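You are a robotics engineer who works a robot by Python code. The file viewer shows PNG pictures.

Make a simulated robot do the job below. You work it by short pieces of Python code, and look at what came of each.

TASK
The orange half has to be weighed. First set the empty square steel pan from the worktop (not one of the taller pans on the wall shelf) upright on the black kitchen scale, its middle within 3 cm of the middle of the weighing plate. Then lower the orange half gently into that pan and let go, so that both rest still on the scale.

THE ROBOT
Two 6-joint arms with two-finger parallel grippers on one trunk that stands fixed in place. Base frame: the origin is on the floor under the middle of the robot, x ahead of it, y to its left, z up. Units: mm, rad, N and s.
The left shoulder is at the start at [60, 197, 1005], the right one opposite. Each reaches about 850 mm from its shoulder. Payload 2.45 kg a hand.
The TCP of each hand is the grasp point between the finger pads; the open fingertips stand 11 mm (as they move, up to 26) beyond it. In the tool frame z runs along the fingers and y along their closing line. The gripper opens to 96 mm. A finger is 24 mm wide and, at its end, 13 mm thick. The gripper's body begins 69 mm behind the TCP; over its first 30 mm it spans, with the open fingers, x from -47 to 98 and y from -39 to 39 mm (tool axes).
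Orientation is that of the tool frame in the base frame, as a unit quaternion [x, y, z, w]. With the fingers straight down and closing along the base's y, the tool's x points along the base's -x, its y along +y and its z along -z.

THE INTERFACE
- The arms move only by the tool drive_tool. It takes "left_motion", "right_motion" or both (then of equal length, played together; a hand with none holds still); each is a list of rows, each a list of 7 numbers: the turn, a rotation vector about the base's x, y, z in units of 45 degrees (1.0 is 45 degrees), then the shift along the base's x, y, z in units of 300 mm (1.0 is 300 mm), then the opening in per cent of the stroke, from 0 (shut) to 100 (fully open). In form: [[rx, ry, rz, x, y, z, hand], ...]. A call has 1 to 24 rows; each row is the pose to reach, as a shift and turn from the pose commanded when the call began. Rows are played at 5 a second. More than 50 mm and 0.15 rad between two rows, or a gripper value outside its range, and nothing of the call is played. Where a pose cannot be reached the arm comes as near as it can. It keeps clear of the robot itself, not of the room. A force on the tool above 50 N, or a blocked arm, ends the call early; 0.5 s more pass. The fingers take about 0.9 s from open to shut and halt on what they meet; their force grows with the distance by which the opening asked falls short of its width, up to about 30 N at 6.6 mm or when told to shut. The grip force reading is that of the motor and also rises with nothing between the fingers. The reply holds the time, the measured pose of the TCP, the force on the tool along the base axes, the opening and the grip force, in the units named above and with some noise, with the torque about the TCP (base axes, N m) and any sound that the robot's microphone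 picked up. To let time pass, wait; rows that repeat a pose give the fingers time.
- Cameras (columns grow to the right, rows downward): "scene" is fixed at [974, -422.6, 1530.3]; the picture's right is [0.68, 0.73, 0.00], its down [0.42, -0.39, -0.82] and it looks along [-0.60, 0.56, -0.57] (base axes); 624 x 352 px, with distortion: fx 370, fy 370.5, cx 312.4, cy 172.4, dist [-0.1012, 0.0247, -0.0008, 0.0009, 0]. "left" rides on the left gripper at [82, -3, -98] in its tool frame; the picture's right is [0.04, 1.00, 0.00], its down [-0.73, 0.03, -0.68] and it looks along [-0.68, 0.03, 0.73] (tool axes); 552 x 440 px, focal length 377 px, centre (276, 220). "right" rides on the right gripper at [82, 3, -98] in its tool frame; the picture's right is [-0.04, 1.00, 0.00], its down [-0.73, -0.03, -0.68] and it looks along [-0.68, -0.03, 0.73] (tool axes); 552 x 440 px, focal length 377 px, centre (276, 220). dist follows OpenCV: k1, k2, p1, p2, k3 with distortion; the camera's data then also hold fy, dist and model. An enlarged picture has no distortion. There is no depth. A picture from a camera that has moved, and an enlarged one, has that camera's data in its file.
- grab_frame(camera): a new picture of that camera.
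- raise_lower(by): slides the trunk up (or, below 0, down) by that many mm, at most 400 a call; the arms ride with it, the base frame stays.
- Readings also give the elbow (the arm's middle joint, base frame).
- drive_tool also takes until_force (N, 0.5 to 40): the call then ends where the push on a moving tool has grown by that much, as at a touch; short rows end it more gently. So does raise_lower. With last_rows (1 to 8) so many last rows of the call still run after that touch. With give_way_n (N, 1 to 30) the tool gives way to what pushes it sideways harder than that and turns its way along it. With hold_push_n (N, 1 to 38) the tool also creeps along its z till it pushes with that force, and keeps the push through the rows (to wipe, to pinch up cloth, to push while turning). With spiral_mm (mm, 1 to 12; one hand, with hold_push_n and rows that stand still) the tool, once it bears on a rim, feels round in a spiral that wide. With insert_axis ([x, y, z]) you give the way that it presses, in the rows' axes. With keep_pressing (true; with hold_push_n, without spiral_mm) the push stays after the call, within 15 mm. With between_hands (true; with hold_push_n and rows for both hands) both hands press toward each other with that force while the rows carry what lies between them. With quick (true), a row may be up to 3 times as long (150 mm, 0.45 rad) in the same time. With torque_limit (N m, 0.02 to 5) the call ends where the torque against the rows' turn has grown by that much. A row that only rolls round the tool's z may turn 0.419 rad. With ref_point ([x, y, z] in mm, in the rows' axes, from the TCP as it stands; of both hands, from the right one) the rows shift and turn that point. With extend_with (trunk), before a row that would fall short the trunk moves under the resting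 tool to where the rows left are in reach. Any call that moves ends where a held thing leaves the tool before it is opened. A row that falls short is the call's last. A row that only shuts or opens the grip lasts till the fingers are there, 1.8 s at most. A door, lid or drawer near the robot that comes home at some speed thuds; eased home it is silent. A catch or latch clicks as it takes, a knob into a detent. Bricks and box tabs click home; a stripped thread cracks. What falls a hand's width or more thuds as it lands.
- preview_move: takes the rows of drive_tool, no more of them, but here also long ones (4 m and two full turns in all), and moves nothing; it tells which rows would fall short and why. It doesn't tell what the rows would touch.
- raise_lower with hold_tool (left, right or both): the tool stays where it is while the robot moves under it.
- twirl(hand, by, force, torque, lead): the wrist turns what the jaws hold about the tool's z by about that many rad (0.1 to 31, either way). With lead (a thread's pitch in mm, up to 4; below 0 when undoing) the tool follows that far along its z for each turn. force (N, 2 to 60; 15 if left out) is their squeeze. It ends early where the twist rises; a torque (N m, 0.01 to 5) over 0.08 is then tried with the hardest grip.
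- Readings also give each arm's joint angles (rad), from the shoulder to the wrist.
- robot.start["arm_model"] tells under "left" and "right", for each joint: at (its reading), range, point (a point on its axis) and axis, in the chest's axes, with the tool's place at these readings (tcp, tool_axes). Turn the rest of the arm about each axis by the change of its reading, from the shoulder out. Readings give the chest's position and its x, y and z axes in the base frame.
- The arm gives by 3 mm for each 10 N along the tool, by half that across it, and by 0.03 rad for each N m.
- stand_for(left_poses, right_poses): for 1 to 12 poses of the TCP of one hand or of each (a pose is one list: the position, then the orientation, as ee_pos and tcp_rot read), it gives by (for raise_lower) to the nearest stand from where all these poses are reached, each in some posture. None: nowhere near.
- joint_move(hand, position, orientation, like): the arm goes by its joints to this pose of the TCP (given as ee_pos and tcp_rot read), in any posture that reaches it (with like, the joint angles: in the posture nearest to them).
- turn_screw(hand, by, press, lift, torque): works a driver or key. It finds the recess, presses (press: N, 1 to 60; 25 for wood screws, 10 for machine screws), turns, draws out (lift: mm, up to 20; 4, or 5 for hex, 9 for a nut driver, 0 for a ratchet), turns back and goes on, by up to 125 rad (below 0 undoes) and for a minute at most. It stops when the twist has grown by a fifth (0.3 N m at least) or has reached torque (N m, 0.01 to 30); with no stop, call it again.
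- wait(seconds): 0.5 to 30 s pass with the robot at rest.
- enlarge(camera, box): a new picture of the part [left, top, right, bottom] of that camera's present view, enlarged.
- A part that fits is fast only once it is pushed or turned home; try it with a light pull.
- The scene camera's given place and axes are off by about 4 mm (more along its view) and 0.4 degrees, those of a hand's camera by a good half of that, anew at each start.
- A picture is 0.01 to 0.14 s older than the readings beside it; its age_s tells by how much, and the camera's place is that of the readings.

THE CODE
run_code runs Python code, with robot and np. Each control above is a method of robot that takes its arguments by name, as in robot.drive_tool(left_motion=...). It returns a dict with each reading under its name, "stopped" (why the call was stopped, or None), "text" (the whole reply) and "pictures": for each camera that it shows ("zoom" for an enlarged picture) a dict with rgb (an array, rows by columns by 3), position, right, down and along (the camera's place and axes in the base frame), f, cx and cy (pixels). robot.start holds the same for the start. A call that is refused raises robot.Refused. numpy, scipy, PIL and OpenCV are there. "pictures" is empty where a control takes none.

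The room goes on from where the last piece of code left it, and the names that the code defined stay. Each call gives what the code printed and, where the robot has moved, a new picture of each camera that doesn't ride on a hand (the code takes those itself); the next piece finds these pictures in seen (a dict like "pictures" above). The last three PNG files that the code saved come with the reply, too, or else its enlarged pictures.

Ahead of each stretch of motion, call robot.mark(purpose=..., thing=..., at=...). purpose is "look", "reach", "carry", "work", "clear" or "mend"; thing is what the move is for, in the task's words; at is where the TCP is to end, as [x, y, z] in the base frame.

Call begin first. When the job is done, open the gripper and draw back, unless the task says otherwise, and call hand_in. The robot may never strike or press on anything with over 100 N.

Request:
begin()

```text
The code runs in /workdir/runs/start0.
t: 0.0
left_ee_pos: [312.3, 439.0, 1240.4]
left_tcp_rot: [-0.001, 1.0, 0.001, 0.0]
left_force: [0.3, 0.5, 0.7]
left_moment: [-0.02, 0.01, 0.0]
left_opening: 96.2
left_grasp_force: 0.0
left_joint angles: [0.265, -0.003, 0.0, 1.028, -0.374, 1.991, -0.44]
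left_elbow: [92.8, 323.0, 1319.3]
right_ee_pos: [422.5, -308.3, 1210.1]
right_tcp_rot: [-0.001, 1.0, 0.0, 0.001]
right_force: [-0.3, 1.1, 0.1]
right_moment: [0.02, -0.01, -0.01]
right_opening: 95.9
right_grasp_force: 0.0
right_joint angles: [-0.117, 0.206, 0.0, 1.061, -0.368, 1.895, 0.002]
right_elbow: [162.7, -295.4, 1309.4]
trunk travel left (down, up): [-480.0, 110.0]
chest position: [0.7, -0.5, 1003.8]
chest axes: [[1.0, 0.0004, -0.0004], [-0.0004, 1.0, 0.0], [0.0004, 0.0, 1.0]]
at 0 s; pictures: scene
```

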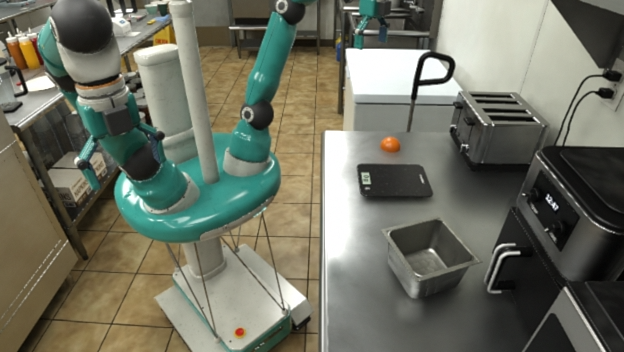

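```python
from PIL import Image
print(robot.start.keys())
for k,v in robot.start.items():
    if k not in('pictures','text'): print(k,v)
p=robot.start['pictures']['scene']; print({k:v for k,v in p.items() if k!='rgb'})
z1=robot.enlarge(camera='scene',box=[340,120,500,210])['pictures']['zoom']
z2=robot.enlarge(camera='scene',box=[360,205,510,305])['pictures']['zoom']
z0=robot.enlarge(camera='scene',box=[290,90,624,352])['pictures']['zoom']
for n,z in (('z0',z0),('z1',z1),('z2',z2)):
    Image.fromarray(z['rgb']).save(n+'.png'); print(z['rgb'].shape,{k:v for k,v in z.items() if k!='rgb'})
```

```text
dict_keys(['stopped', 'text', 't', 'left_ee_pos', 'left_tcp_rot', 'left_force', 'left_moment', 'left_opening', 'left_grasp_force', 'left_joint angles', 'left_elbow', 'right_ee_pos', 'right_tcp_rot', 'right_force', 'right_moment', 'right_opening', 'right_grasp_force', 'right_joint angles', 'right_elbow', 'trunk travel left (down, up)', 'chest position', 'chest axes', 'pictures', 'arm_model'])
stopped None
t 0.0
left_ee_pos [312.3, 439.0, 1240.4]
left_tcp_rot [-0.001, 1.0, 0.001, 0.0]
left_force [0.3, 0.5, 0.7]
left_moment [-0.02, 0.01, 0.0]
left_opening 96.2
left_grasp_force 0.0
left_joint angles [0.265, -0.003, 0.0, 1.028, -0.374, 1.991, -0.44]
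left_elbow [92.8, 323.0, 1319.3]
right_ee_pos [422.5, -308.3, 1210.1]
right_tcp_rot [-0.001, 1.0, 0.0, 0.001]
right_force [-0.3, 1.1, 0.1]
right_moment [0.02, -0.01, -0.01]
right_opening 95.9
right_grasp_force 0.0
right_joint angles [-0.117, 0.206, 0.0, 1.061, -0.368, 1.895, 0.002]
right_elbow [162.7, -295.4, 1309.4]
trunk travel left (down, up) [-480.0, 110.0]
chest position [0.7, -0.5, 1003.8]
chest axes [[1.0, 0.0004, -0.0004], [-0.0004, 1.0, 0.0], [0.0004, 0.0, 1.0]]
arm_model {'left': {'at': [0.26581, -0.00279, 0.0, 1.02835, -0.37402, 1.99107, -0.44035], 'range': [[-2.25147, 2.25147], [-1.46608, 2.05949], [0.0, 0.0], [0.03491, 2.56563], [-2.86234, 2.86234], [-2.00713, 2.00713], [-3.00197, 3.00197]], 'point': [[59.7, 143.0, -147.0], [59.6, 197.2, 1.5], [59.3, 231.6, 95.9], [92.8, 320.5, 313.0], [150.3, 361.9, 380.6], [310.3, 437.3, 460.3], [310.4, 437.5, 390.3]], 'axis': [[-0.0004, 0.3429, 0.9394], [-0.2625, 0.9064, -0.331], [0.0, 0.0, 0.0], [-0.2625, 0.9064, -0.331], [-0.8248, -0.3888, -0.4105], [-0.4273, 0.9041, 0.0023], [-0.0016, -0.0033, 1.0]], 'slides': [False, False, False, False, False, False, False], 'tcp': [310.6, 438.0, 238.7], 'tool_axes': [[-1.0, -0.0012, -0.0016], [-0.0012, 1.0, 0.0033], [0.0016, 0.0033, -1.0]]}, 'right': {'at': [-0.11606, 0.20682, 0.0, 1.06081, -0.36739, 1.8949, 0.00122], 'range': [[-2.25147, 2.25147], [-1.46608, 2.05949], [0.0, 0.0], [0.03491, 2.56563], [-2.86234, 2.86234], [-2.00713, 2.00713], [-3.00197, 3.00197]], 'point': [[59.7, -143.0, -147.0], [59.6, -197.2, 1.5], [80.0, -228.7, 94.7], [162.3, -295.8, 306.6], [238.2, -308.4, 367.1], [422.0, -308.2, 428.9], [422.1, -308.2, 358.9]], 'axis': [[0.0004, 0.3429, -0.9394], [-0.116, 0.933, 0.3406], [0.0, 0.0, 0.0], [-0.116, 0.933, 0.3406], [0.9478, 0.0014, 0.3188], [-0.0015, 1.0, 0.0001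], [0.0003, 0.0001, -1.0]], 'slides': [False, False, False, False, False, False, False], 'tcp': [422.1, -308.1, 207.3], 'tool_axes': [[-1.0, -0.0003, -0.0003], [-0.0003, 1.0, 0.0001], [0.0003, 0.0001, -1.0]]}}
{'position': array([ 974. , -422.6, 1530.3]), 'right': array([0.6839, 0.7296, 0.    ]), 'down': array([ 0.4156, -0.3896, -0.8219]), 'along': array([-0.5997,  0.5621, -0.5696]), 'f': 370.0, 'cx': 312.4, 'cy': 172.4, 'fy': 370.5, 'dist': array([-0.1012,  0.0247, -0.0008,  0.0009,  0.    ]), 'model': 'radial', 'age_s': 0.078}
(350, 624, 3) {'position': array([ 974. , -422.6, 1530.3]), 'right': array([0.6839, 0.7296, 0.    ]), 'down': array([ 0.4156, -0.3896, -0.8219]), 'along': array([-0.5997,  0.5621, -0.5696]), 'f': 456.9, 'cx': 189.1, 'cy': 108.5, 'age_s': 0.078}
(350, 624, 3) {'position': array([ 974. , -422.6, 1530.3]), 'right': array([0.6839, 0.7296, 0.    ]), 'down': array([ 0.4156, -0.3896, -0.8219]), 'along': array([-0.5997,  0.5621, -0.5696]), 'f': 1399.3, 'cx': -104.4, 'cy': 203.3, 'age_s': 0.078}
(350, 624, 3) {'position': array([ 974. , -422.6, 1530.3]), 'right': array([0.6839, 0.7296, 0.    ]), 'down': array([ 0.4156, -0.3896, -0.8219]), 'along': array([-0.5997,  0.5621, -0.5696]), 'f': 1228.8, 'cx': -108.8, 'cy': -108.3, 'age_s': 0.078}
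at 0 s; pictures: z0.png, z1.png, z2.png
```

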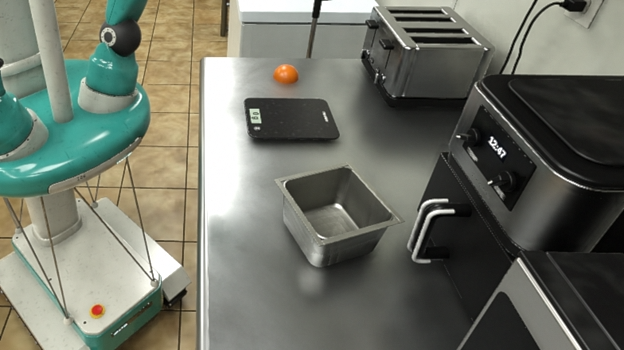

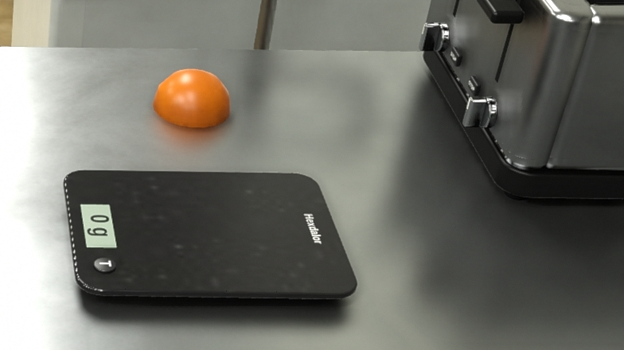

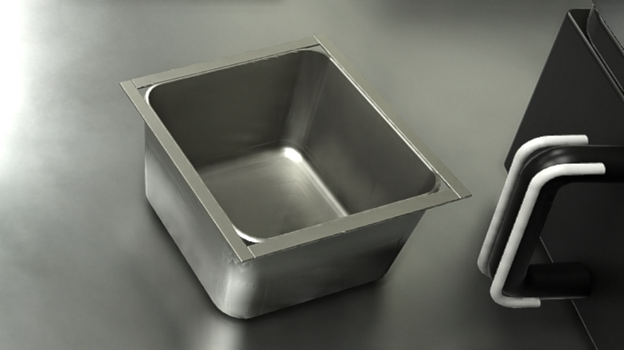

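```python
L0=robot.grab_frame(camera='left')['pictures']['left']
R0=robot.grab_frame(camera='right')['pictures']['right']
for n,z in (('L0',L0),('R0',R0)):
    Image.fromarray(z['rgb']).save(n+'.png'); print(z['rgb'].shape,{k:v for k,v in z.items() if k!='rgb'})
```

```text
(440, 552, 3) {'position': array([ 229.5,  436. , 1338.8]), 'right': array([-0.0412,  0.9991,  0.0037]), 'down': array([0.7339, 0.0277, 0.6787]), 'along': array([ 0.6781,  0.0307, -0.7343]), 'f': 376.6, 'cx': 276.0, 'cy': 220.0, 'age_s': 0.096}
(440, 552, 3) {'position': array([ 340.2, -304.9, 1307.5]), 'right': array([ 0.0382,  0.9992, -0.0015]), 'down': array([ 0.7337, -0.027 ,  0.6789]), 'along': array([ 0.6784, -0.027 , -0.7343]), 'f': 376.6, 'cx': 276.0, 'cy': 220.0, 'age_s': 0.075}
at 0 s; pictures: L0.png, R0.png
```

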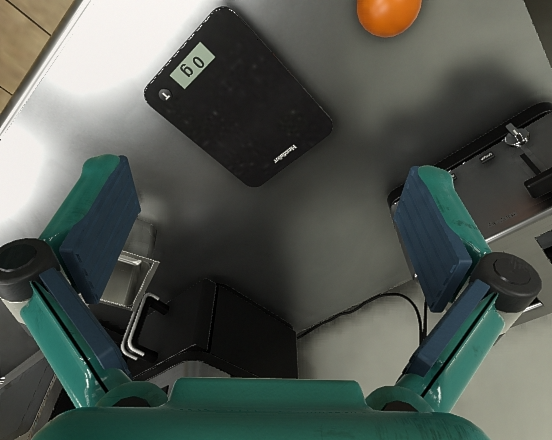

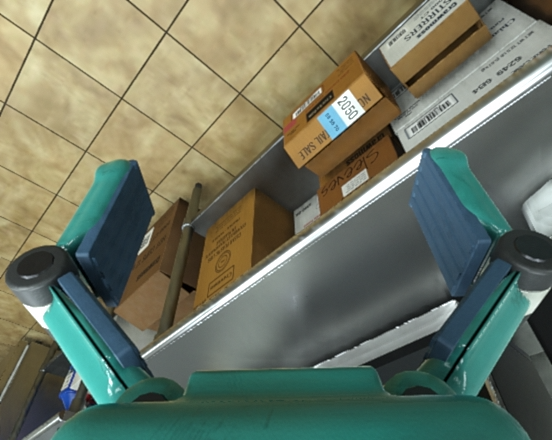

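```python
import cv2
def ray(p,u,v):
    if 'dist' in p:
        K=np.array([[p['f'],0,p['cx']],[0,p.get('fy',p['f']),p['cy']],[0,0,1]])
        x,y=cv2.undistortPoints(np.array([[[u,v]]],float),K,np.array(p['dist']))[0,0]
    else:
        x=(u-p['cx'])/p['f']; y=(v-p['cy'])/p.get('fy',p['f'])
    d=np.array(p['along'])+x*np.array(p['right'])+y*np.array(p['down'])
    return np.array(p['position'],float),d/np.linalg.norm(d)
def onz(p,u,v,z):
    o,d=ray(p,u,v); return o+d*(z-o[2])/d[2]
def tri(*obs):
    A=np.zeros((3,3));b=np.zeros(3);rs=[]
    for p,u,v in obs:
        o,d=ray(p,u,v);M=np.eye(3)-np.outer(d,d);A+=M;b+=M@o;rs.append((o,M))
    X=np.linalg.solve(A,b)
    return X,[float(np.linalg.norm(M@(X-o))) for o,M in rs]
def proj(p,X):
    d=np.array(X,float)-p['position'];z=d@p['along']
    x=d@p['right']/z;y=d@p['down']/z
    if 'dist' in p:
        k1,k2,p1,p2,k3=p['dist'];r2=x*x+y*y;s=1+k1*r2+k2*r2*r2
        x,y=x*s+2*p1*x*y+p2*(r2+2*x*x),y*s+p1*(r2+2*y*y)+2*p2*x*y
    return np.array([p['cx']+p['f']*x,p['cy']+p.get('fy',p['f'])*y])
def zoom(cam,box,n):
    z=robot.enlarge(camera=cam,box=box)['pictures']['zoom'];Image.fromarray(z['rgb']).save(n+'.png');return z
np.set_printoptions(precision=1,suppress=True)
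l1=zoom('left',[130,0,380,200],'l1')
l2=zoom('left',[330,0,450,96],'l2')
l3=zoom('left',[80,210,220,322],'l3')
```

```text
at 0 s; pictures: l1.png, l2.png, l3.png
```

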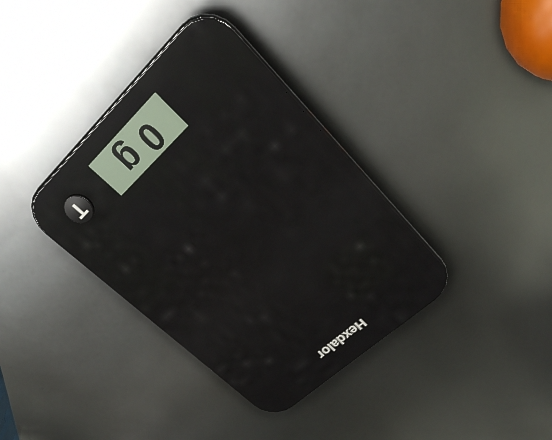

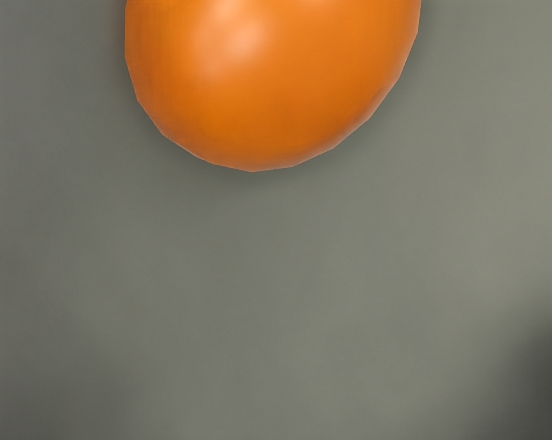

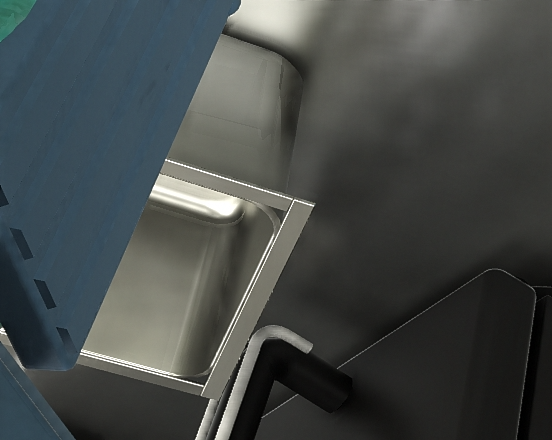

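```python
for a,b in [((86,247),(89,166)),((117,247),(122,195)),((109,205),(188,125)),((80,204),(156,93)),((104,264),(78,208)),((313,229),(342,338))]:
    print(tri((z1,*a),(l1,*b)))
print('B',tri((z2,315,37),(l3,315,204)))
print('C',tri((z2,471,195),(l3,218,399)))
for z in (930,940,950,960,970):
    P=[onz(z2,*a,z) for a in [(120,83),(315,37),(471,195),(243,261)]]
    print(z,P,[round(np.linalg.norm(P[i]-P[(i+1)%4]),1) for i in range(4)])
```

```text
(array([422.1, 308.8, 862.2]), [3.4476562933240817, 3.447656293324166])
(array([438.9, 326.2, 862.6]), [2.8658159971315125, 2.8658159971316075])
(array([396.7, 367.7, 862.6]), [3.2455172824539087, 3.245517282453912])
(array([379.9, 351.1, 862.8]), [3.8292307578688365, 3.8292307578688183])
(array([447.5, 299.5, 864. ]), [2.738406098531069, 2.7384060985310406])
(array([532.2, 461.9, 863.3]), [2.6199270376628876, 2.619927037662884])
B (array([695.5, 266.7, 936.2]), [4.59069358506334, 4.59069358506326])
C (array([840.7, 199.7, 937.9]), [0.9057227446076981, 0.9057227446078894])
930 [array([623.2, 125.8, 930. ]), array([690.7, 268.5, 930. ]), array([838.4, 207. , 930. ]), array([768.9,  58.1, 930. ])] [np.float64(157.8), np.float64(160.0), np.float64(164.4), np.float64(160.7)]
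940 [array([629. , 116.7, 940. ]), array([695.4, 257. , 940. ]), array([840.7, 196.5, 940. ]), array([772.3,  50.1, 940. ])] [np.float64(155.2), np.float64(157.4), np.float64(161.6), np.float64(158.0)]
950 [array([634.9, 107.6, 950. ]), array([700.1, 245.5, 950. ]), array([843., 186., 950.]), array([775.7,  42.1, 950. ])] [np.float64(152.6), np.float64(154.7), np.float64(158.9), np.float64(155.4)]
960 [array([640.7,  98.4, 960. ]), array([704.8, 234. , 960. ]), array([845.2, 175.6, 960. ]), array([779.2,  34.1, 960. ])] [np.float64(150.0), np.float64(152.0), np.float64(156.2), np.float64(152.7)]
970 [array([646.6,  89.3, 970. ]), array([709.6, 222.5, 970. ]), array([847.5, 165.1, 970. ]), array([782.6,  26.1, 970. ])] [np.float64(147.3), np.float64(149.4), np.float64(153.4), np.float64(150.0)]
at 0 s; pictures: none, as the robot has not moved
```

```python
z3=zoom('scene',[374,210,494,302],'z3')
def up(z,n,s=2):
    im=Image.fromarray(z['rgb']);im.resize((im.width*s,im.height*s),Image.LANCZOS).save(n+'.png')
print(z3['rgb'].shape)
up(z3,'z3',2)
z4=zoom('scene',[370,130,410,156],'z4')
z5=zoom('scene',[350,155,446,209],'z5')
```

```text
(350, 624, 3)
at 0 s; pictures: z3.png, z4.png, z5.png
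```

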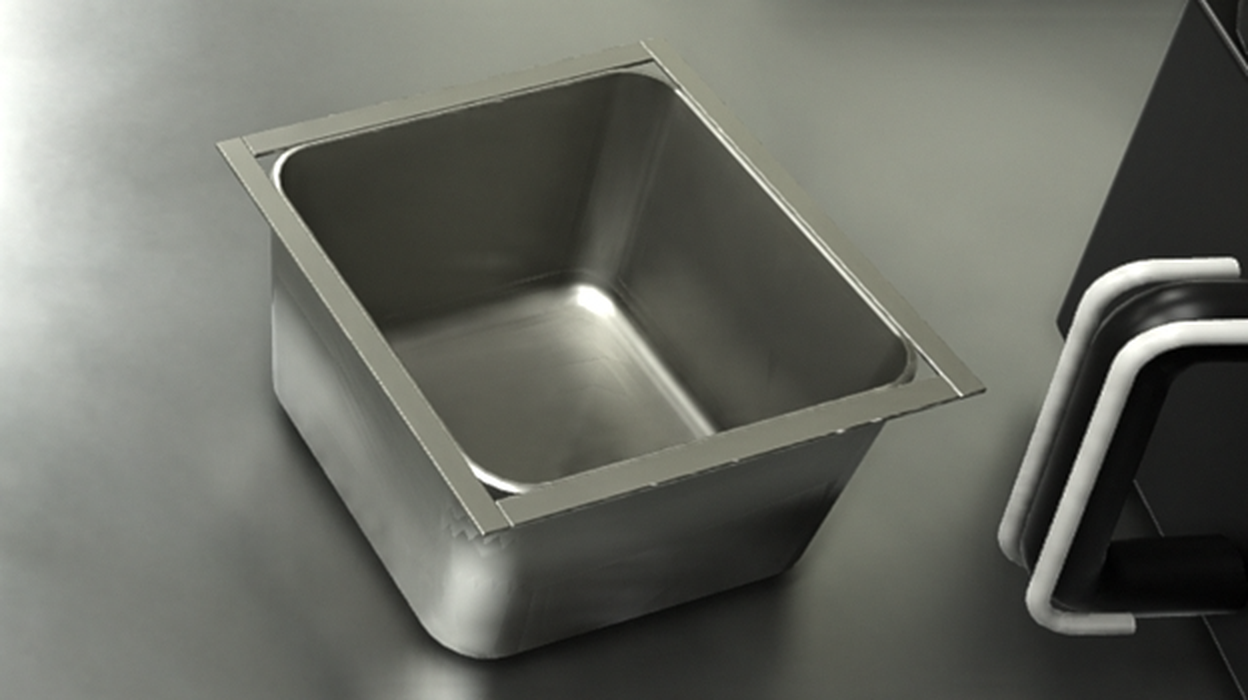

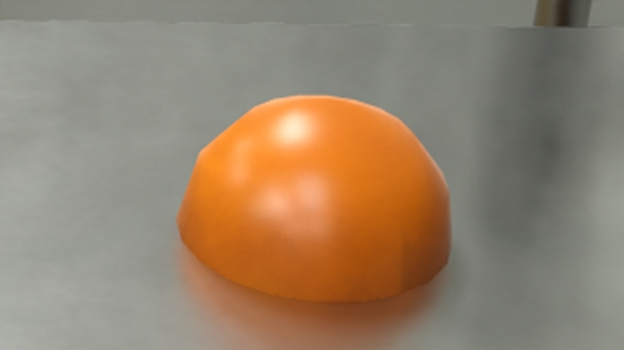

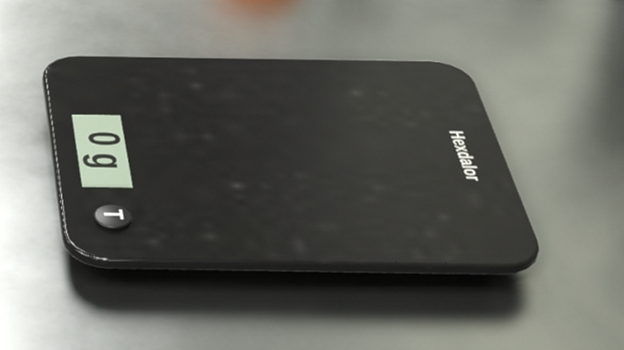

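```python
rim=[(216,144),(650,39),(986,390),(483,533)]
for z in (930,937,945):
    P=[onz(z3,a[0]/2,a[1]/2,z) for a in rim]
    print(z,P,[round(np.linalg.norm(P[i]-P[(i+1)%4]),1) for i in range(4)],np.mean(P,0))
print('B',tri((z3,325,19.5),(l3,315,204)))
# inner flange corners
for a in [(255,157),(655,62),(940,377),(497,502)]: print(onz(z3,a[0]/2,a[1]/2,937))
# scale edges
def inter(a,b,c,d):
    a,b,c,d=[np.array(x[:2],float) for x in (a,b,c,d)]
    t=np.linalg.solve(np.array([b-a,c-d]).T,c-a);return a+t[0]*(b-a)
for cam,E in ((z5,[((80,57),(430,61)),((476,85),(535,240)),((500,270),(110,265)),((63,235),(44,85))]),(l1,[((235,29),(440,255)),((440,298),(295,404)),((255,404),(42,230)),((37,192),(182,26))])):
    W=[[onz(cam,*q,862.5) for q in e] for e in E]
    C=[inter(*W[i],*W[(i+1)%4]) for i in range(4)]
    print(C,np.mean(C,0),[round(np.linalg.norm(C[i]-C[(i+1)%4]),1) for i in range(4)])
    print([np.degrees(np.arctan2(*(w[1]-w[0])[[1,0]])) for w in W])
# worktop edge
for z in (840,845,850):
    print(z,[onz(z0,*a,z) for a in [(202,59),(199,340),(360,59)]], [onz(L0,*a,z) for a in [(0,137),(82,0)]])
    print('orange',[onz(z4,*a,z) for a in [(178,226),(215,272),(320,302),(410,288),(451,250)]])
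    print('pan foot',[onz(z3,a[0]/2,a[1]/2,z) for a in [(278,402),(430,635),(500,657),(780,574)]])
```

```text
930 [array([622.9, 125.5, 930. ]), array([691. , 272.2, 930. ]), array([839.1, 207. , 930. ]), array([768.4,  57.4, 930. ])] [np.float64(161.7), np.float64(161.8), np.float64(165.4), np.float64(160.7)] [730.3 165.5 930. ]
937 [array([627. , 119.2, 937. ]), array([694.3, 264.1, 937. ]), array([840.6, 199.6, 937. ]), array([770.8,  51.8, 937. ])] [np.float64(159.8), np.float64(159.9), np.float64(163.5), np.float64(158.8)] [733.2 158.7 937. ]
945 [array([631.6, 111.8, 945. ]), array([698.1, 254.9, 945. ]), array([842.4, 191.2, 945. ]), array([773.5,  45.4, 945. ])] [np.float64(157.7), np.float64(157.8), np.float64(161.3), np.float64(156.6)] [736.4 150.8 945. ]
B (array([695.8, 267.7, 937.3]), [3.3140161327715685, 3.314016132771233])
[639.  123.4 937. ]
[701.5 255.2 937. ]
[829.4 194.6 937. ]
[767.5  63.5 937. ]
[array([485.2, 532.2]), array([606.1, 410.4]), array([454.7, 255.3]), array([332.8, 376.2])] [469.7 393.5] [np.float64(171.7), np.float64(216.8), np.float64(171.7), np.float64(218.1)]
[np.float64(45.659251578627334), np.float64(-45.212117779415856), np.float64(-134.33076245526965), np.float64(135.2484874223595)]
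[array([489.4, 538.8]), array([606.5, 418. ]), array([454.1, 265.5]), array([335.9, 383.5])] [471.5 401.5] [np.float64(168.2), np.float64(215.6), np.float64(167.0), np.float64(218.3)]
[np.float64(45.331305414808476), np.float64(-45.8716398408716), np.float64(-134.9849347802147), np.float64(135.0427472779261)]
840 [array([ 75.6, 475.1, 840. ]), array([ 712. , -156.2,  840. ]), array([415.3, 837.5, 840. ])] [array([537. ,  37.9, 840. ]), array([348.7, 215.7, 840. ])]
orange [array([296.6, 551.8, 840. ]), array([318.5, 539.9, 840. ]), array([347.2, 548. , 840. ]), array([359.3, 571.4, 840. ]), array([355.1, 595.6, 840. ])]
pan foot [array([660.9, 125.3, 840. ]), array([748.1,  85.3, 840. ]), array([767.1,  94.1, 840. ]), array([809.4, 183.3, 840. ])]
845 [array([ 82.1, 468.6, 845. ]), array([ 713.9, -158.1,  845. ]), array([419.4, 828.4, 845. ])] [array([533.9,  41.9, 845. ]), array([347.5, 218. , 845. ])]
orange [array([301.5, 544.8, 845. ]), array([323.3, 532.9, 845. ]), array([351.7, 541. , 845. ]), array([363.7, 564.2, 845. ]), array([359.5, 588.3, 845. ])]
pan foot [array([663.1, 121.3, 845. ]), array([749.8,  81.6, 845. ]), array([768.6,  90.3, 845. ]), array([810.6, 178.9, 845. ])]
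850 [array([ 88.6, 462.1, 850. ]), array([ 715.8, -160.1,  850. ]), array([423.4, 819.2, 850. ])] [array([530.8,  45.9, 850. ]), array([346.3, 220.2, 850. ])]
orange [array([306.4, 537.7, 850. ]), array([328., 526., 850.]), array([356.2, 534. , 850. ]), array([368.2, 557. , 850. ]), array([364. , 580.9, 850. ])]
pan foot [array([665.4, 117.3, 850. ]), array([751.4,  77.9, 850. ]), array([770.1,  86.6, 850. ]), array([811.8, 174.5, 850. ])]
at 0 s; pictures: none, as the robot has not moved
```

```python
g1=zoom('scene',[40,80,200,200],'g1');up(g1,'g1')
g2=zoom('scene',[330,0,430,56],'g2');up(g2,'g2')
up(L0,'L0')
```

```text
at 0 s; pictures: g1.png, g2.png, L0.png
```

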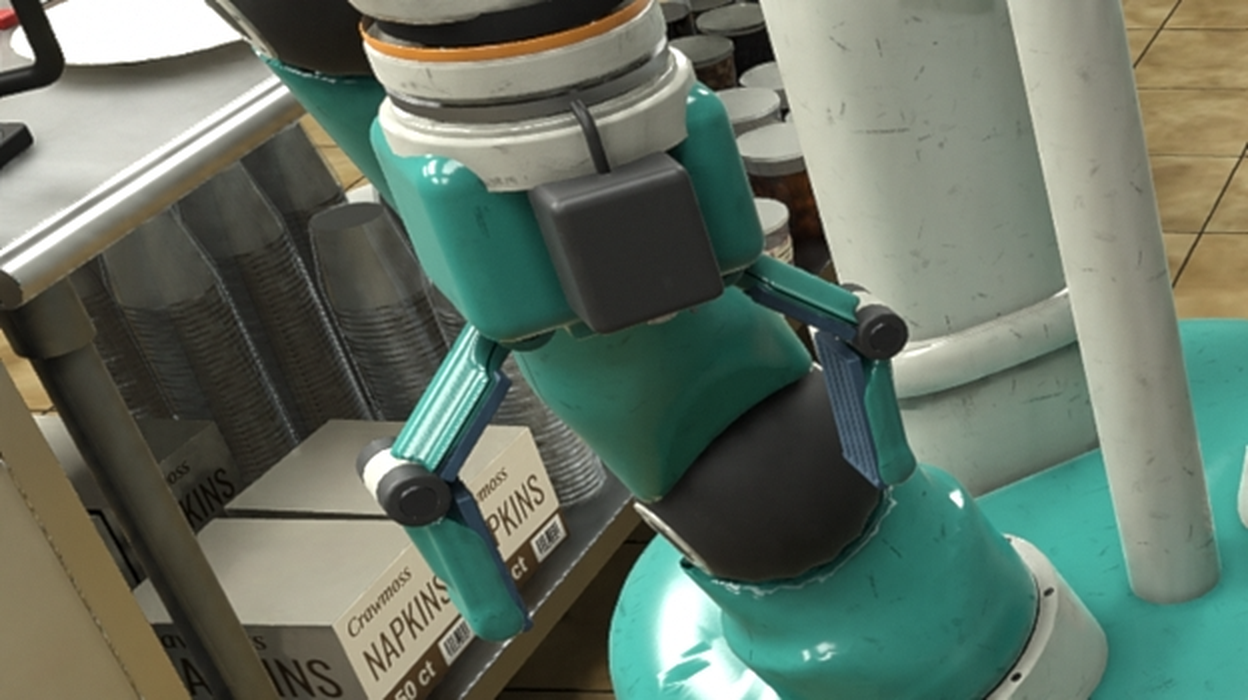

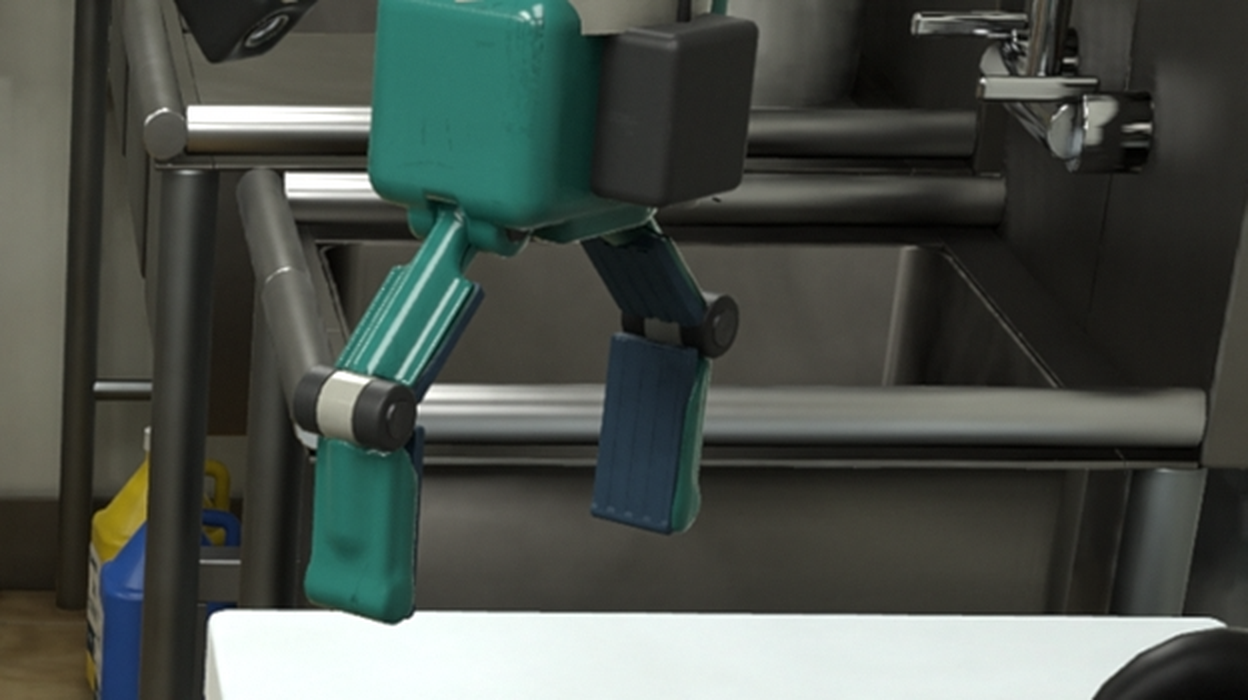

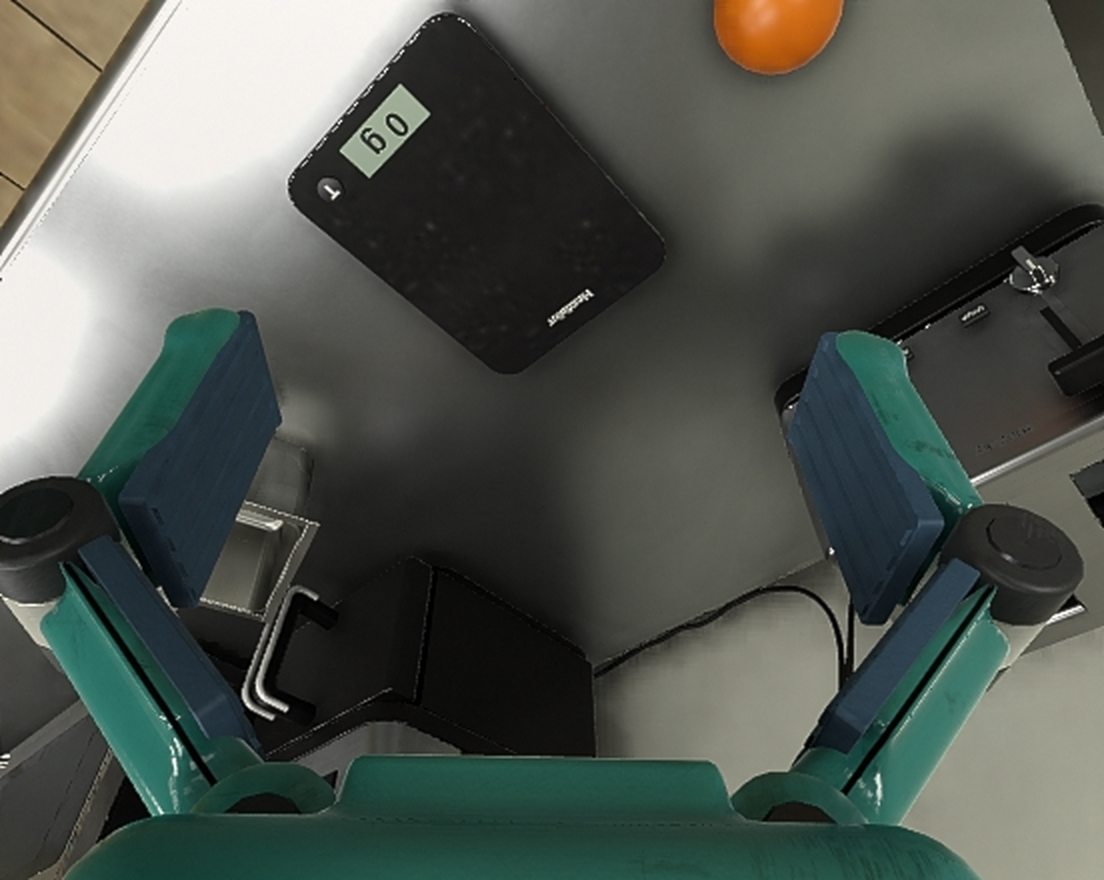

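```python
from scipy.spatial.transform import Rotation as Rot
from scipy.optimize import least_squares
T0=np.array(robot.start['left_ee_pos']);RT=Rot.from_quat(robot.start['left_tcp_rot'])
def onplane(p,u,v,ax,val):
    o,d=ray(p,u,v);o=RT.inv().apply(o-T0);d=RT.inv().apply(d);return o+d*(val-o[ax])/d[ax]
for a in [(252,312),(283,420),(195,606),(130,512)]: print('Lpad',onplane(L0,a[0]/2,a[1]/2,1,-48))
for a in [(822,333),(787,437),(862,622),(920,525)]: print('Rpad',onplane(L0,a[0]/2,a[1]/2,1,48))
for a in [(1020,540),(1083,565),(945,545)]: print('knuckle',onplane(L0,a[0]/2,a[1]/2,0,13))
for a in [(592,515),(668,533),(612,335),(697,348)]: print('scene pad',onplane(g2,a[0]/2,a[1]/2,1,48))
for a in [(213,62),(270,52),(315,5),(178,5)]: print('cam',onplane(g2,a[0]/2,a[1]/2,1,-15),onplane(g2,a[0]/2,a[1]/2,1,9))
for a in [(372,195),(520,228),(595,195),(665,205)]: print('body',onplane(g2,a[0]/2,a[1]/2,1,-39),onplane(g2,a[0]/2,a[1]/2,1,-18))
# orange outlines
def outline(z):
    h=cv2.cvtColor(z['rgb'],cv2.COLOR_RGB2HSV);m=((h[...,0]<25)&(h[...,1]>150)).astype(np.uint8)
    c=max(cv2.findContours(m,cv2.RETR_EXTERNAL,cv2.CHAIN_APPROX_NONE)[0],key=len)[:,0];return c
so=[(178,222),(198,155),(225,128),(255,106),(285,97),(320,96),(360,103),(400,122),(425,152),(448,190),(451,230),(448,262),(410,288),(370,299),(320,302),(270,295),(215,272),(185,243)]
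lo=[(126,5),(125,50),(137,98),(163,134),(210,162),(252,171),(292,166),(333,148),(370,118),(400,76),(417,33),(421,3)]
def model(q):
    x,y,z,r,h=q;th=np.linspace(0,2*np.pi,120);ph=np.linspace(0,np.pi/2,30)
    TH,PH=np.meshgrid(th,ph);return np.stack([x+r*np.cos(PH)*np.cos(TH),y+r*np.cos(PH)*np.sin(TH),z+h*np.sin(PH)],-1).reshape(-1,3)
def projn(p,X):
    d=X-p['position'];z=d@p['along'];return np.stack([p['cx']+p['f']*(d@p['right'])/z,p['cy']+p['f']*(d@p['down'])/z],-1),z.mean()
def silres(X,p,pts):
    uv,zm=projn(p,X);H=cv2.convexHull(uv.astype(np.float32))
    return [cv2.pointPolygonTest(H,(float(a),float(b)),True)*zm/p['f'] for a,b in pts]
f=least_squares(lambda q:silres(model(q),z4,so)+silres(model(q),l2,lo),[325,570,843,36,38],diff_step=1e-3)
print(f.x,np.abs(f.fun).max())
for zz in (838,843,848):
    f=least_squares(lambda q:silres(model([q[0],q[1],zz,q[2],q[3]]),z4,so),[325,570,36,38],diff_step=1e-3);print(zz,f.x,np.abs(f.fun).max())
    f=least_squares(lambda q:silres(model([q[0],q[1],zz,q[2],38]),l2,lo),[325,570,36],diff_step=1e-3);print(zz,f.x,np.abs(f.fun).max())
```

```text
Lpad [ 13.9 -48.    4.5]
Lpad [ -9.7 -48.    5.2]
Lpad [ -5.8 -48.  -38. ]
Lpad [ 16.8 -48.  -40.9]
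Rpad [ 8.6 48.  11.6]
Rpad [-16.1  48.   11.4]
Rpad [-12.5  48.  -33.7]
Rpad [ 10.5  48.  -34.3]
knuckle [ 13.   58.  -38.6]
knuckle [ 13.   64.  -42.3]
knuckle [ 13.   48.2 -39.7]
scene pad [21.2 48.   8.8]
scene pad [-2.7 48.   8.5]
scene pad [ 20.5  48.  -34.7]
scene pad [ -5.3  48.  -35.9]
cam [100.2 -15.  -94.3] [121.8   9.  -88.7]
cam [ 82.2 -15.  -98.8] [103.2   9.  -93.3]
cam [  68.9  -15.  -110.6] [  89.6    9.  -105.5]
cam [ 112.5  -15.  -105.5] [ 134.3    9.  -100.2]
body [ 27.6 -39.  -78. ] [ 45.1 -18.  -72.6]
body [-16.1 -39.  -77.4] [  0.3 -18.  -72. ]
body [-36.1 -39.  -87.3] [-20.2 -18.  -82.1]
body [-55.3 -39.  -88. ] [-39.9 -18.  -82.8]
[329.9 570.9 847.4  38.9  32.1] 5.280335704739683
838 [321.6 579.4  36.9  37. ] 0.6098894340458311
838 [337.1 575.5  37.1] 0.549985856246462
843 [326.3 572.1  36.7  36.7] 0.605213996653829
843 [336.  574.   36.7] 0.5359739194806202
848 [331.  564.9  36.4  36.5] 0.6012155752801982
848 [335.  572.6  36.3] 0.5197854899936966
at 0 s; pictures: none, as the robot has not moved
```

```python
for a in [(297,335),(415,280)]:
    q=onz(L0,*a,845);print('wall',q,q[0]+q[1])
S=robot.start['pictures']['scene']
def onwall(p,u,v,c):
    o,d=ray(p,u,v);return o+d*(c-o[0]-o[1])/(d[0]+d[1])
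b=onwall(S,610,68,1480);print('bracket foot',b)
o,d=ray(S,552,0);t=((b[0]-b[1])-(o[0]-o[1]))/(d[0]-d[1]);q=o+t*d;print('bracket top',q,q[0]+q[1])
R0_=Rot.from_quat([0,1,0,0])
def ori(yaw,tilt=0):
    # yaw about base z; tilt leans the fingers toward the tool's -y
    return Rot.from_euler('z',yaw,degrees=True)*R0_*Rot.from_euler('x',tilt,degrees=True)
cmd={'p':T0.copy(),'R':RT,'g':100.0}
def rows_for(poses):
    return [list((R*cmd['R'].inv()).as_rotvec()/(np.pi/4))+list((np.array(p)-cmd['p'])/300)+[float(g)] for p,R,g in poses]
def ease(n):
    t=np.arange(1,n+1)/n;return 0.5-0.5*np.cos(np.pi*t)
def path(ctrl,R1,g1,n,rs=(0,1),gs=(0,1)):
    # Bezier curve through control points, evenly eased by arc length
    from math import comb
    C=np.array([cmd['p']]+[np.array(c,float) for c in ctrl]);k=len(C)-1;t=np.linspace(0,1,400)
    B=sum(comb(k,i)*((1-t)**(k-i)*t**i)[:,None]*C[i] for i in range(k+1))
    L=np.r_[0,np.cumsum(np.linalg.norm(np.diff(B,axis=0),axis=1))];L=L/L[-1]
    rv=(R1*cmd['R'].inv()).as_rotvec();out=[]
    for s in ease(n):
        p=np.array([np.interp(s,L,B[:,j]) for j in range(3)])
        a=np.clip((s-rs[0])/(rs[1]-rs[0]),0,1);b=np.clip((s-gs[0])/(gs[1]-gs[0]),0,1)
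        out.append((p,Rot.from_rotvec(rv*a)*cmd['R'],cmd['g']+(g1-cmd['g'])*b))
    return out
def steps(poses):
    P=[(cmd['p'],cmd['R'],0)]+poses
    return max(np.linalg.norm(P[i+1][0]-P[i][0]) for i in range(len(poses))),max((P[i+1][1]*P[i][1].inv()).magnitude() for i in range(len(poses)))
def show(r):
    print({k:v for k,v in r.items() if k.startswith('left') or k in('t','stopped','chest position') or 'sound' in k})
def go(poses,**kw):
    r=robot.drive_tool(left_motion=rows_for(poses),**kw)
    if r['stopped']: cmd.update(p=np.array(r['left_ee_pos']),R=Rot.from_quat(r['left_tcp_rot']),g=poses[-1][2])
    else: cmd.update(p=np.array(poses[-1][0],float),R=poses[-1][1],g=poses[-1][2])
    show(r);return r
Rg=ori(65,19);zt=Rg.apply([0,0,1]);print(Rg.as_matrix().round(2)*100)
G=np.array([665,191,937])+11*zt;PG=G-95*zt
print(G,PG)
pp=path([[500,300,1190],PG-70*zt,PG],Rg,55,17,rs=(0,0.95));print(steps(pp))
print(robot.preview_move(left_motion=rows_for(pp+[(G,Rg,55),(G+[0,0,60],Rg,55),(np.array([428,456,1000]),ori(45,19),55),(np.array([428,456,945]),ori(45,19),55),(np.array([333,572,1000]),ori(0),55),(np.array([333,572,865]),ori(0),55),(np.array([478,406,885]),ori(0),55)]))['text'])
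```

```text
wall [1073.   524.9  845. ] 1597.887600835808
wall [845.8 755.2 845. ] 1601.004695873049
bracket foot [ 865.2  614.8 1274.2]
bracket top [ 732.5  482.  1411.9] 1214.418871624539
[[-42. -86.  30.]
 [-91.  40. -14.]
 [ -0. -33. -95.]]
[668.2 189.5 926.6] [ 640.2  202.6 1016.4]
(np.float64(43.8365259448454), 0.11416142320509162)
every row is in reach
at 0 s; pictures: scene
```

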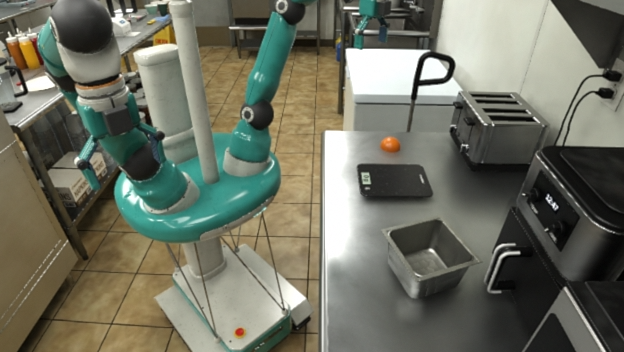

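```python
robot.mark(purpose='reach',thing='square steel pan',at=[float(x) for x in G])
r=go(pp)
L1=robot.grab_frame(camera='left')['pictures']['left'];up(L1,'L1')
s1=zoom('scene',[330,130,540,310],'s1');up(s1,'s1')
```

```text
{'stopped': None, 't': 4.4, 'left_ee_pos': [639.7, 202.3, 1017.8], 'left_tcp_rot': [-0.53, 0.832, -0.14, 0.088], 'left_force': [0.3, 0.3, -0.2], 'left_moment': [-0.03, 0.01, 0.0], 'left_opening': 52.8, 'left_grasp_force': 0.0, 'left_joint angles': [-0.086, 0.644, 0.0, 1.134, -0.248, 1.087, 1.251], 'left_elbow': [291.6, 264.8, 1242.0], "left joints allow a turn about the tool's z of": [4.189, -1.745], 'chest position': [0.9, -0.5, 1003.8]}
at 4 s; pictures: scene, L1.png, s1.png
```

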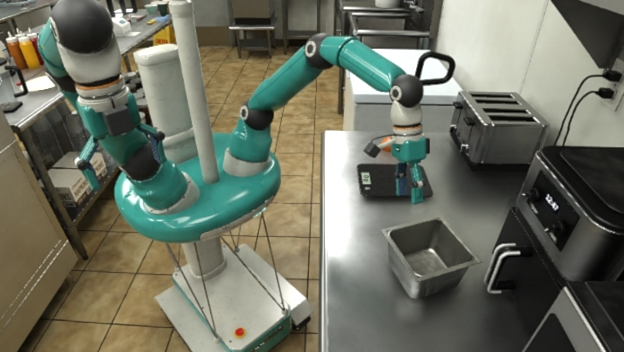

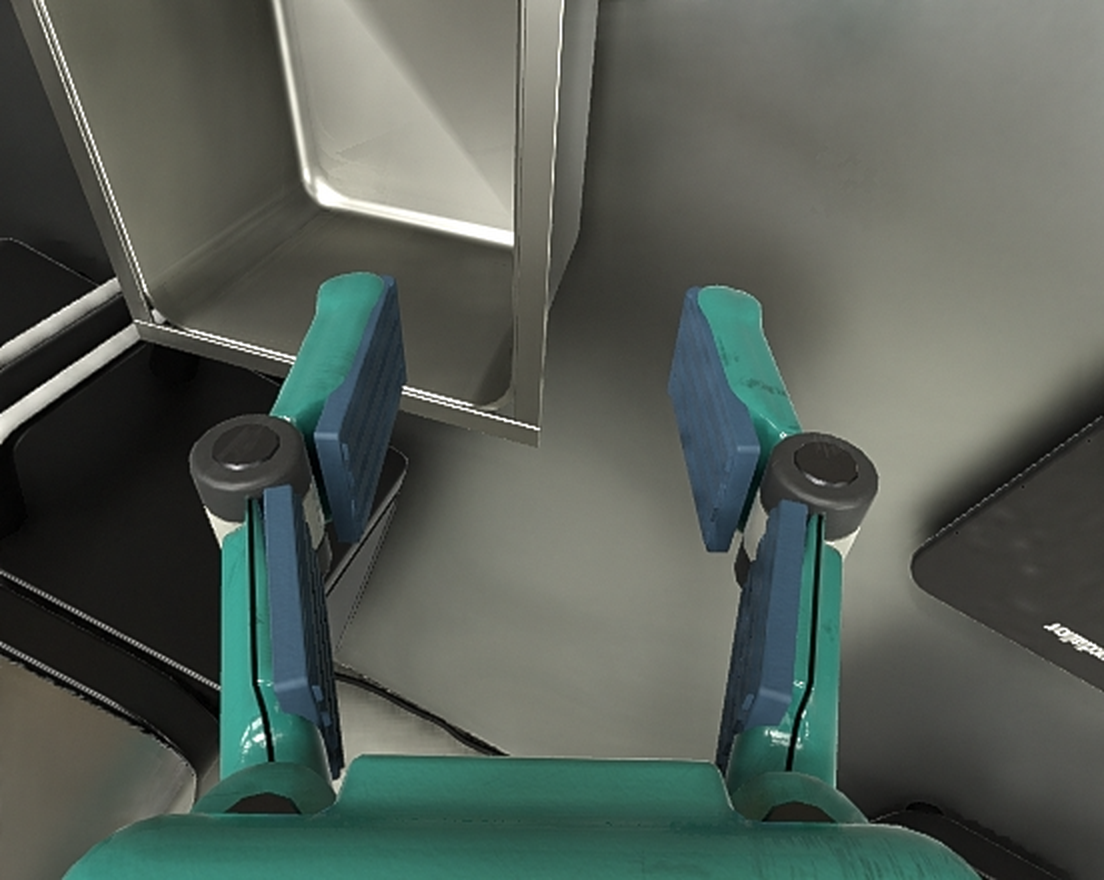

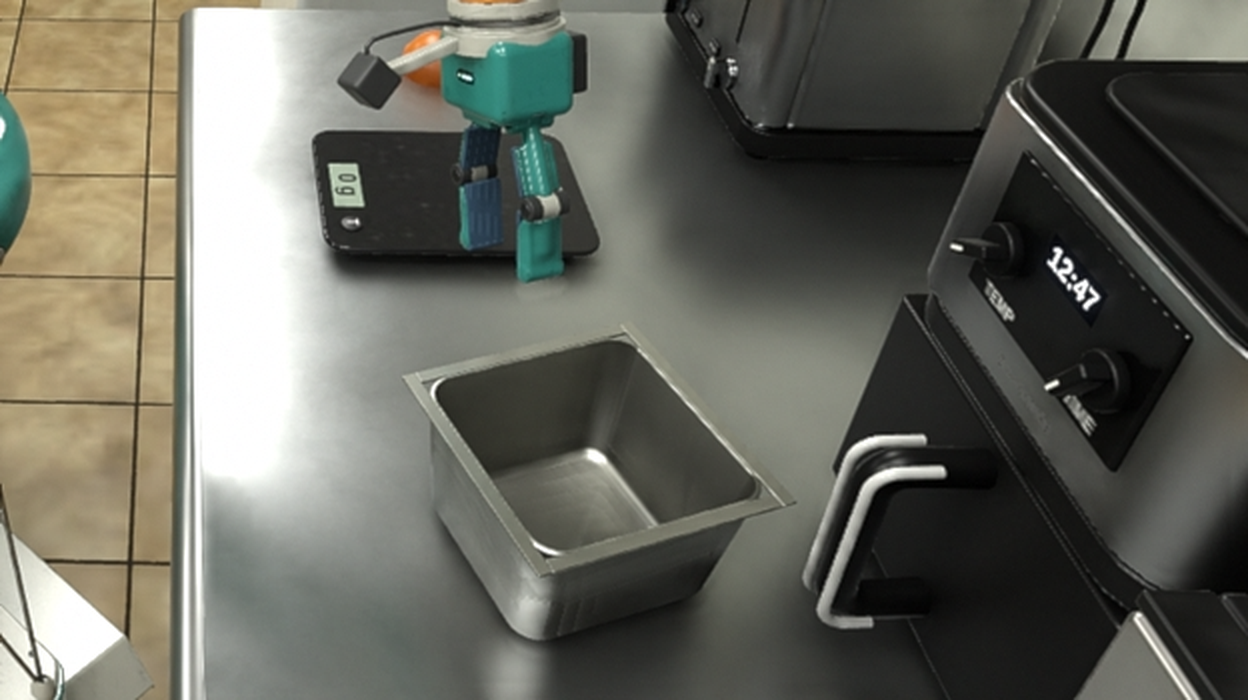

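```python
print('B',tri((L1,539/2,446/2),(l3,315,204)),tri((L1,539/2,446/2),(z3,325,19.5)),tri((L1,539/2,446/2),(z3,325,19.5),(l3,315,204)))
print('C',tri((L1,139/2,338/2),(z3,493,195)),tri((L1,139/2,338/2),(l3,218,399)))
n=np.array([np.cos(np.radians(-25)),np.sin(np.radians(-25)),0]);e=np.array([-n[1],n[0],0])
for nm,a,z in [('B',(539,446),937),('C',(139,338),937),('out',(564,2),937),('in',(524,2),937),('in',(516,415),937),('wall in',(517,2),937),('far out',(14,2),937),('far in',(36,2),937),('foot',(598,2),852),('foot',(581,230),852),('floor far',(277,2),850),('floor far',(305,170),850),('floor side',(400,218),850)]:
    q=onz(L1,a[0]/2,a[1]/2,z);print(nm,q,round((q-G)@n,1),round((q-G)@e,1))
print('floor corner',tri((L1,322/2,196/2),(z3,596/2,298/2)))
print('scale corner',onz(L1,915/2,553/2,862.5),onz(L1,1100/2,420/2,862.5),onz(L1,925/2,587/2,862.5),onz(L1,1100/2,688/2,862.5))
print('r of logo',tri((L1,1048/2,627/2),(l1,319,355)),tri((L1,1048/2,627/2),(z5,474,181)))
```

```text
B (array([700.3, 269.6, 938.2]), [1.3117456023461411, 1.3117456023460219]) (array([696.5, 263.3, 942.2]), [3.556828278785886, 3.5568282787859427]) (array([697.3, 267.5, 938.9]), [3.5098699517859506, 4.875407433514408, 2.376971646436601])
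C (array([841.3, 200.8, 938.7]), [2.081149760781817, 2.0811497607820186]) (array([838.5, 201.5, 941.2]), [0.8561884808659174, 0.8561884808660185])
B [702.8 271.6 937. ] -3.4 89.0
C [846.6 203.3 937. ] 155.8 87.9
out [646.2 154.2 937. ] -5.1 -41.3
in [654.9 151.3 937. ] 4.0 -40.3
in [705.6 258.2 937. ] 4.8 78.0
wall in [656.4 150.7 937. ] 5.6 -40.1
far out [796.3 103.3 937. ] 152.4 -24.0
far in [788.7 105.9 937. ] 144.5 -24.9
foot [668.2 164.1 852. ] 10.7 -23.0
foot [701.1 234.3 852. ] 10.9 54.5
floor far [783.3 125.5 850. ] 131.4 -9.3
floor far [810.9 181.5 850. ] 132.7 53.1
floor side [777.8 211.4 850. ] 90.0 66.1
floor corner (array([740.5, 173.4, 921. ]), [6.978929544746141, 6.978929544746081])
scale corner [602.3 403.9 862.5] [538.3 339.4 862.5] [600.5 425.7 862.5] [536.1 492.7 862.5]
r of logo (array([553.1, 450.1, 861. ]), [2.618614879739178, 2.61861487973929]) (array([557. , 423.4, 882. ]), [2.0043047228880853, 2.0043047228880315])
at 4 s; pictures: none, as the robot has not moved
```

```python
G1=G+2.5*n+5*e+[0,0,1.0];Rg=ori(64.5,19)
robot.mark(purpose='reach',thing='square steel pan',at=[float(x) for x in G1])
pp=path([G1],Rg,36,8)+[(G1,Rg,24),(G1,Rg,14),(G1,Rg,0),(G1,Rg,0)]
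r=go(pp);print(r['text'][-300:])
L2=robot.grab_frame(camera='left')['pictures']['left'];up(L2,'L2')
s2=zoom('scene',[350,170,520,305],'s2');up(s2,'s2')
```

```text
{'stopped': None, 't': 8.3, 'left_ee_pos': [671.5, 191.3, 930.9], 'left_tcp_rot': [-0.527, 0.834, -0.14, 0.087], 'left_force': [-0.4, 1.3, 0.6], 'left_mean force': [-0.09, -0.04, 0.21], 'left_moment': [0.03, -0.01, 0.03], 'left_opening': 9.4, 'left_grasp_force': 30.3, 'left_joint angles': [-0.042, 0.81, 0.0, 1.127, -0.257, 0.925, 1.241], 'left_elbow': [327.4, 255.9, 1201.3], "left joints allow a turn about the tool's z of": [4.189, -1.745], 'chest position': [1.0, -0.4, 1003.8]}
 0.0, 1.058, -0.368, 1.897, 0.0]
right_elbow: [162.7, -295.4, 1309.4]
left joints allow a turn about the tool's z of: [4.189, -1.745]
trunk travel left (down, up): [-480.0, 110.0]
chest position: [1.0, -0.4, 1003.8]
chest axes: [[1.0, 0.0001, -0.0008], [-0.0001, 1.0, -0.0001], [0.0008, 0.0001, 1.0]]
at 8 s; pictures: scene, L2.png, s2.png
```

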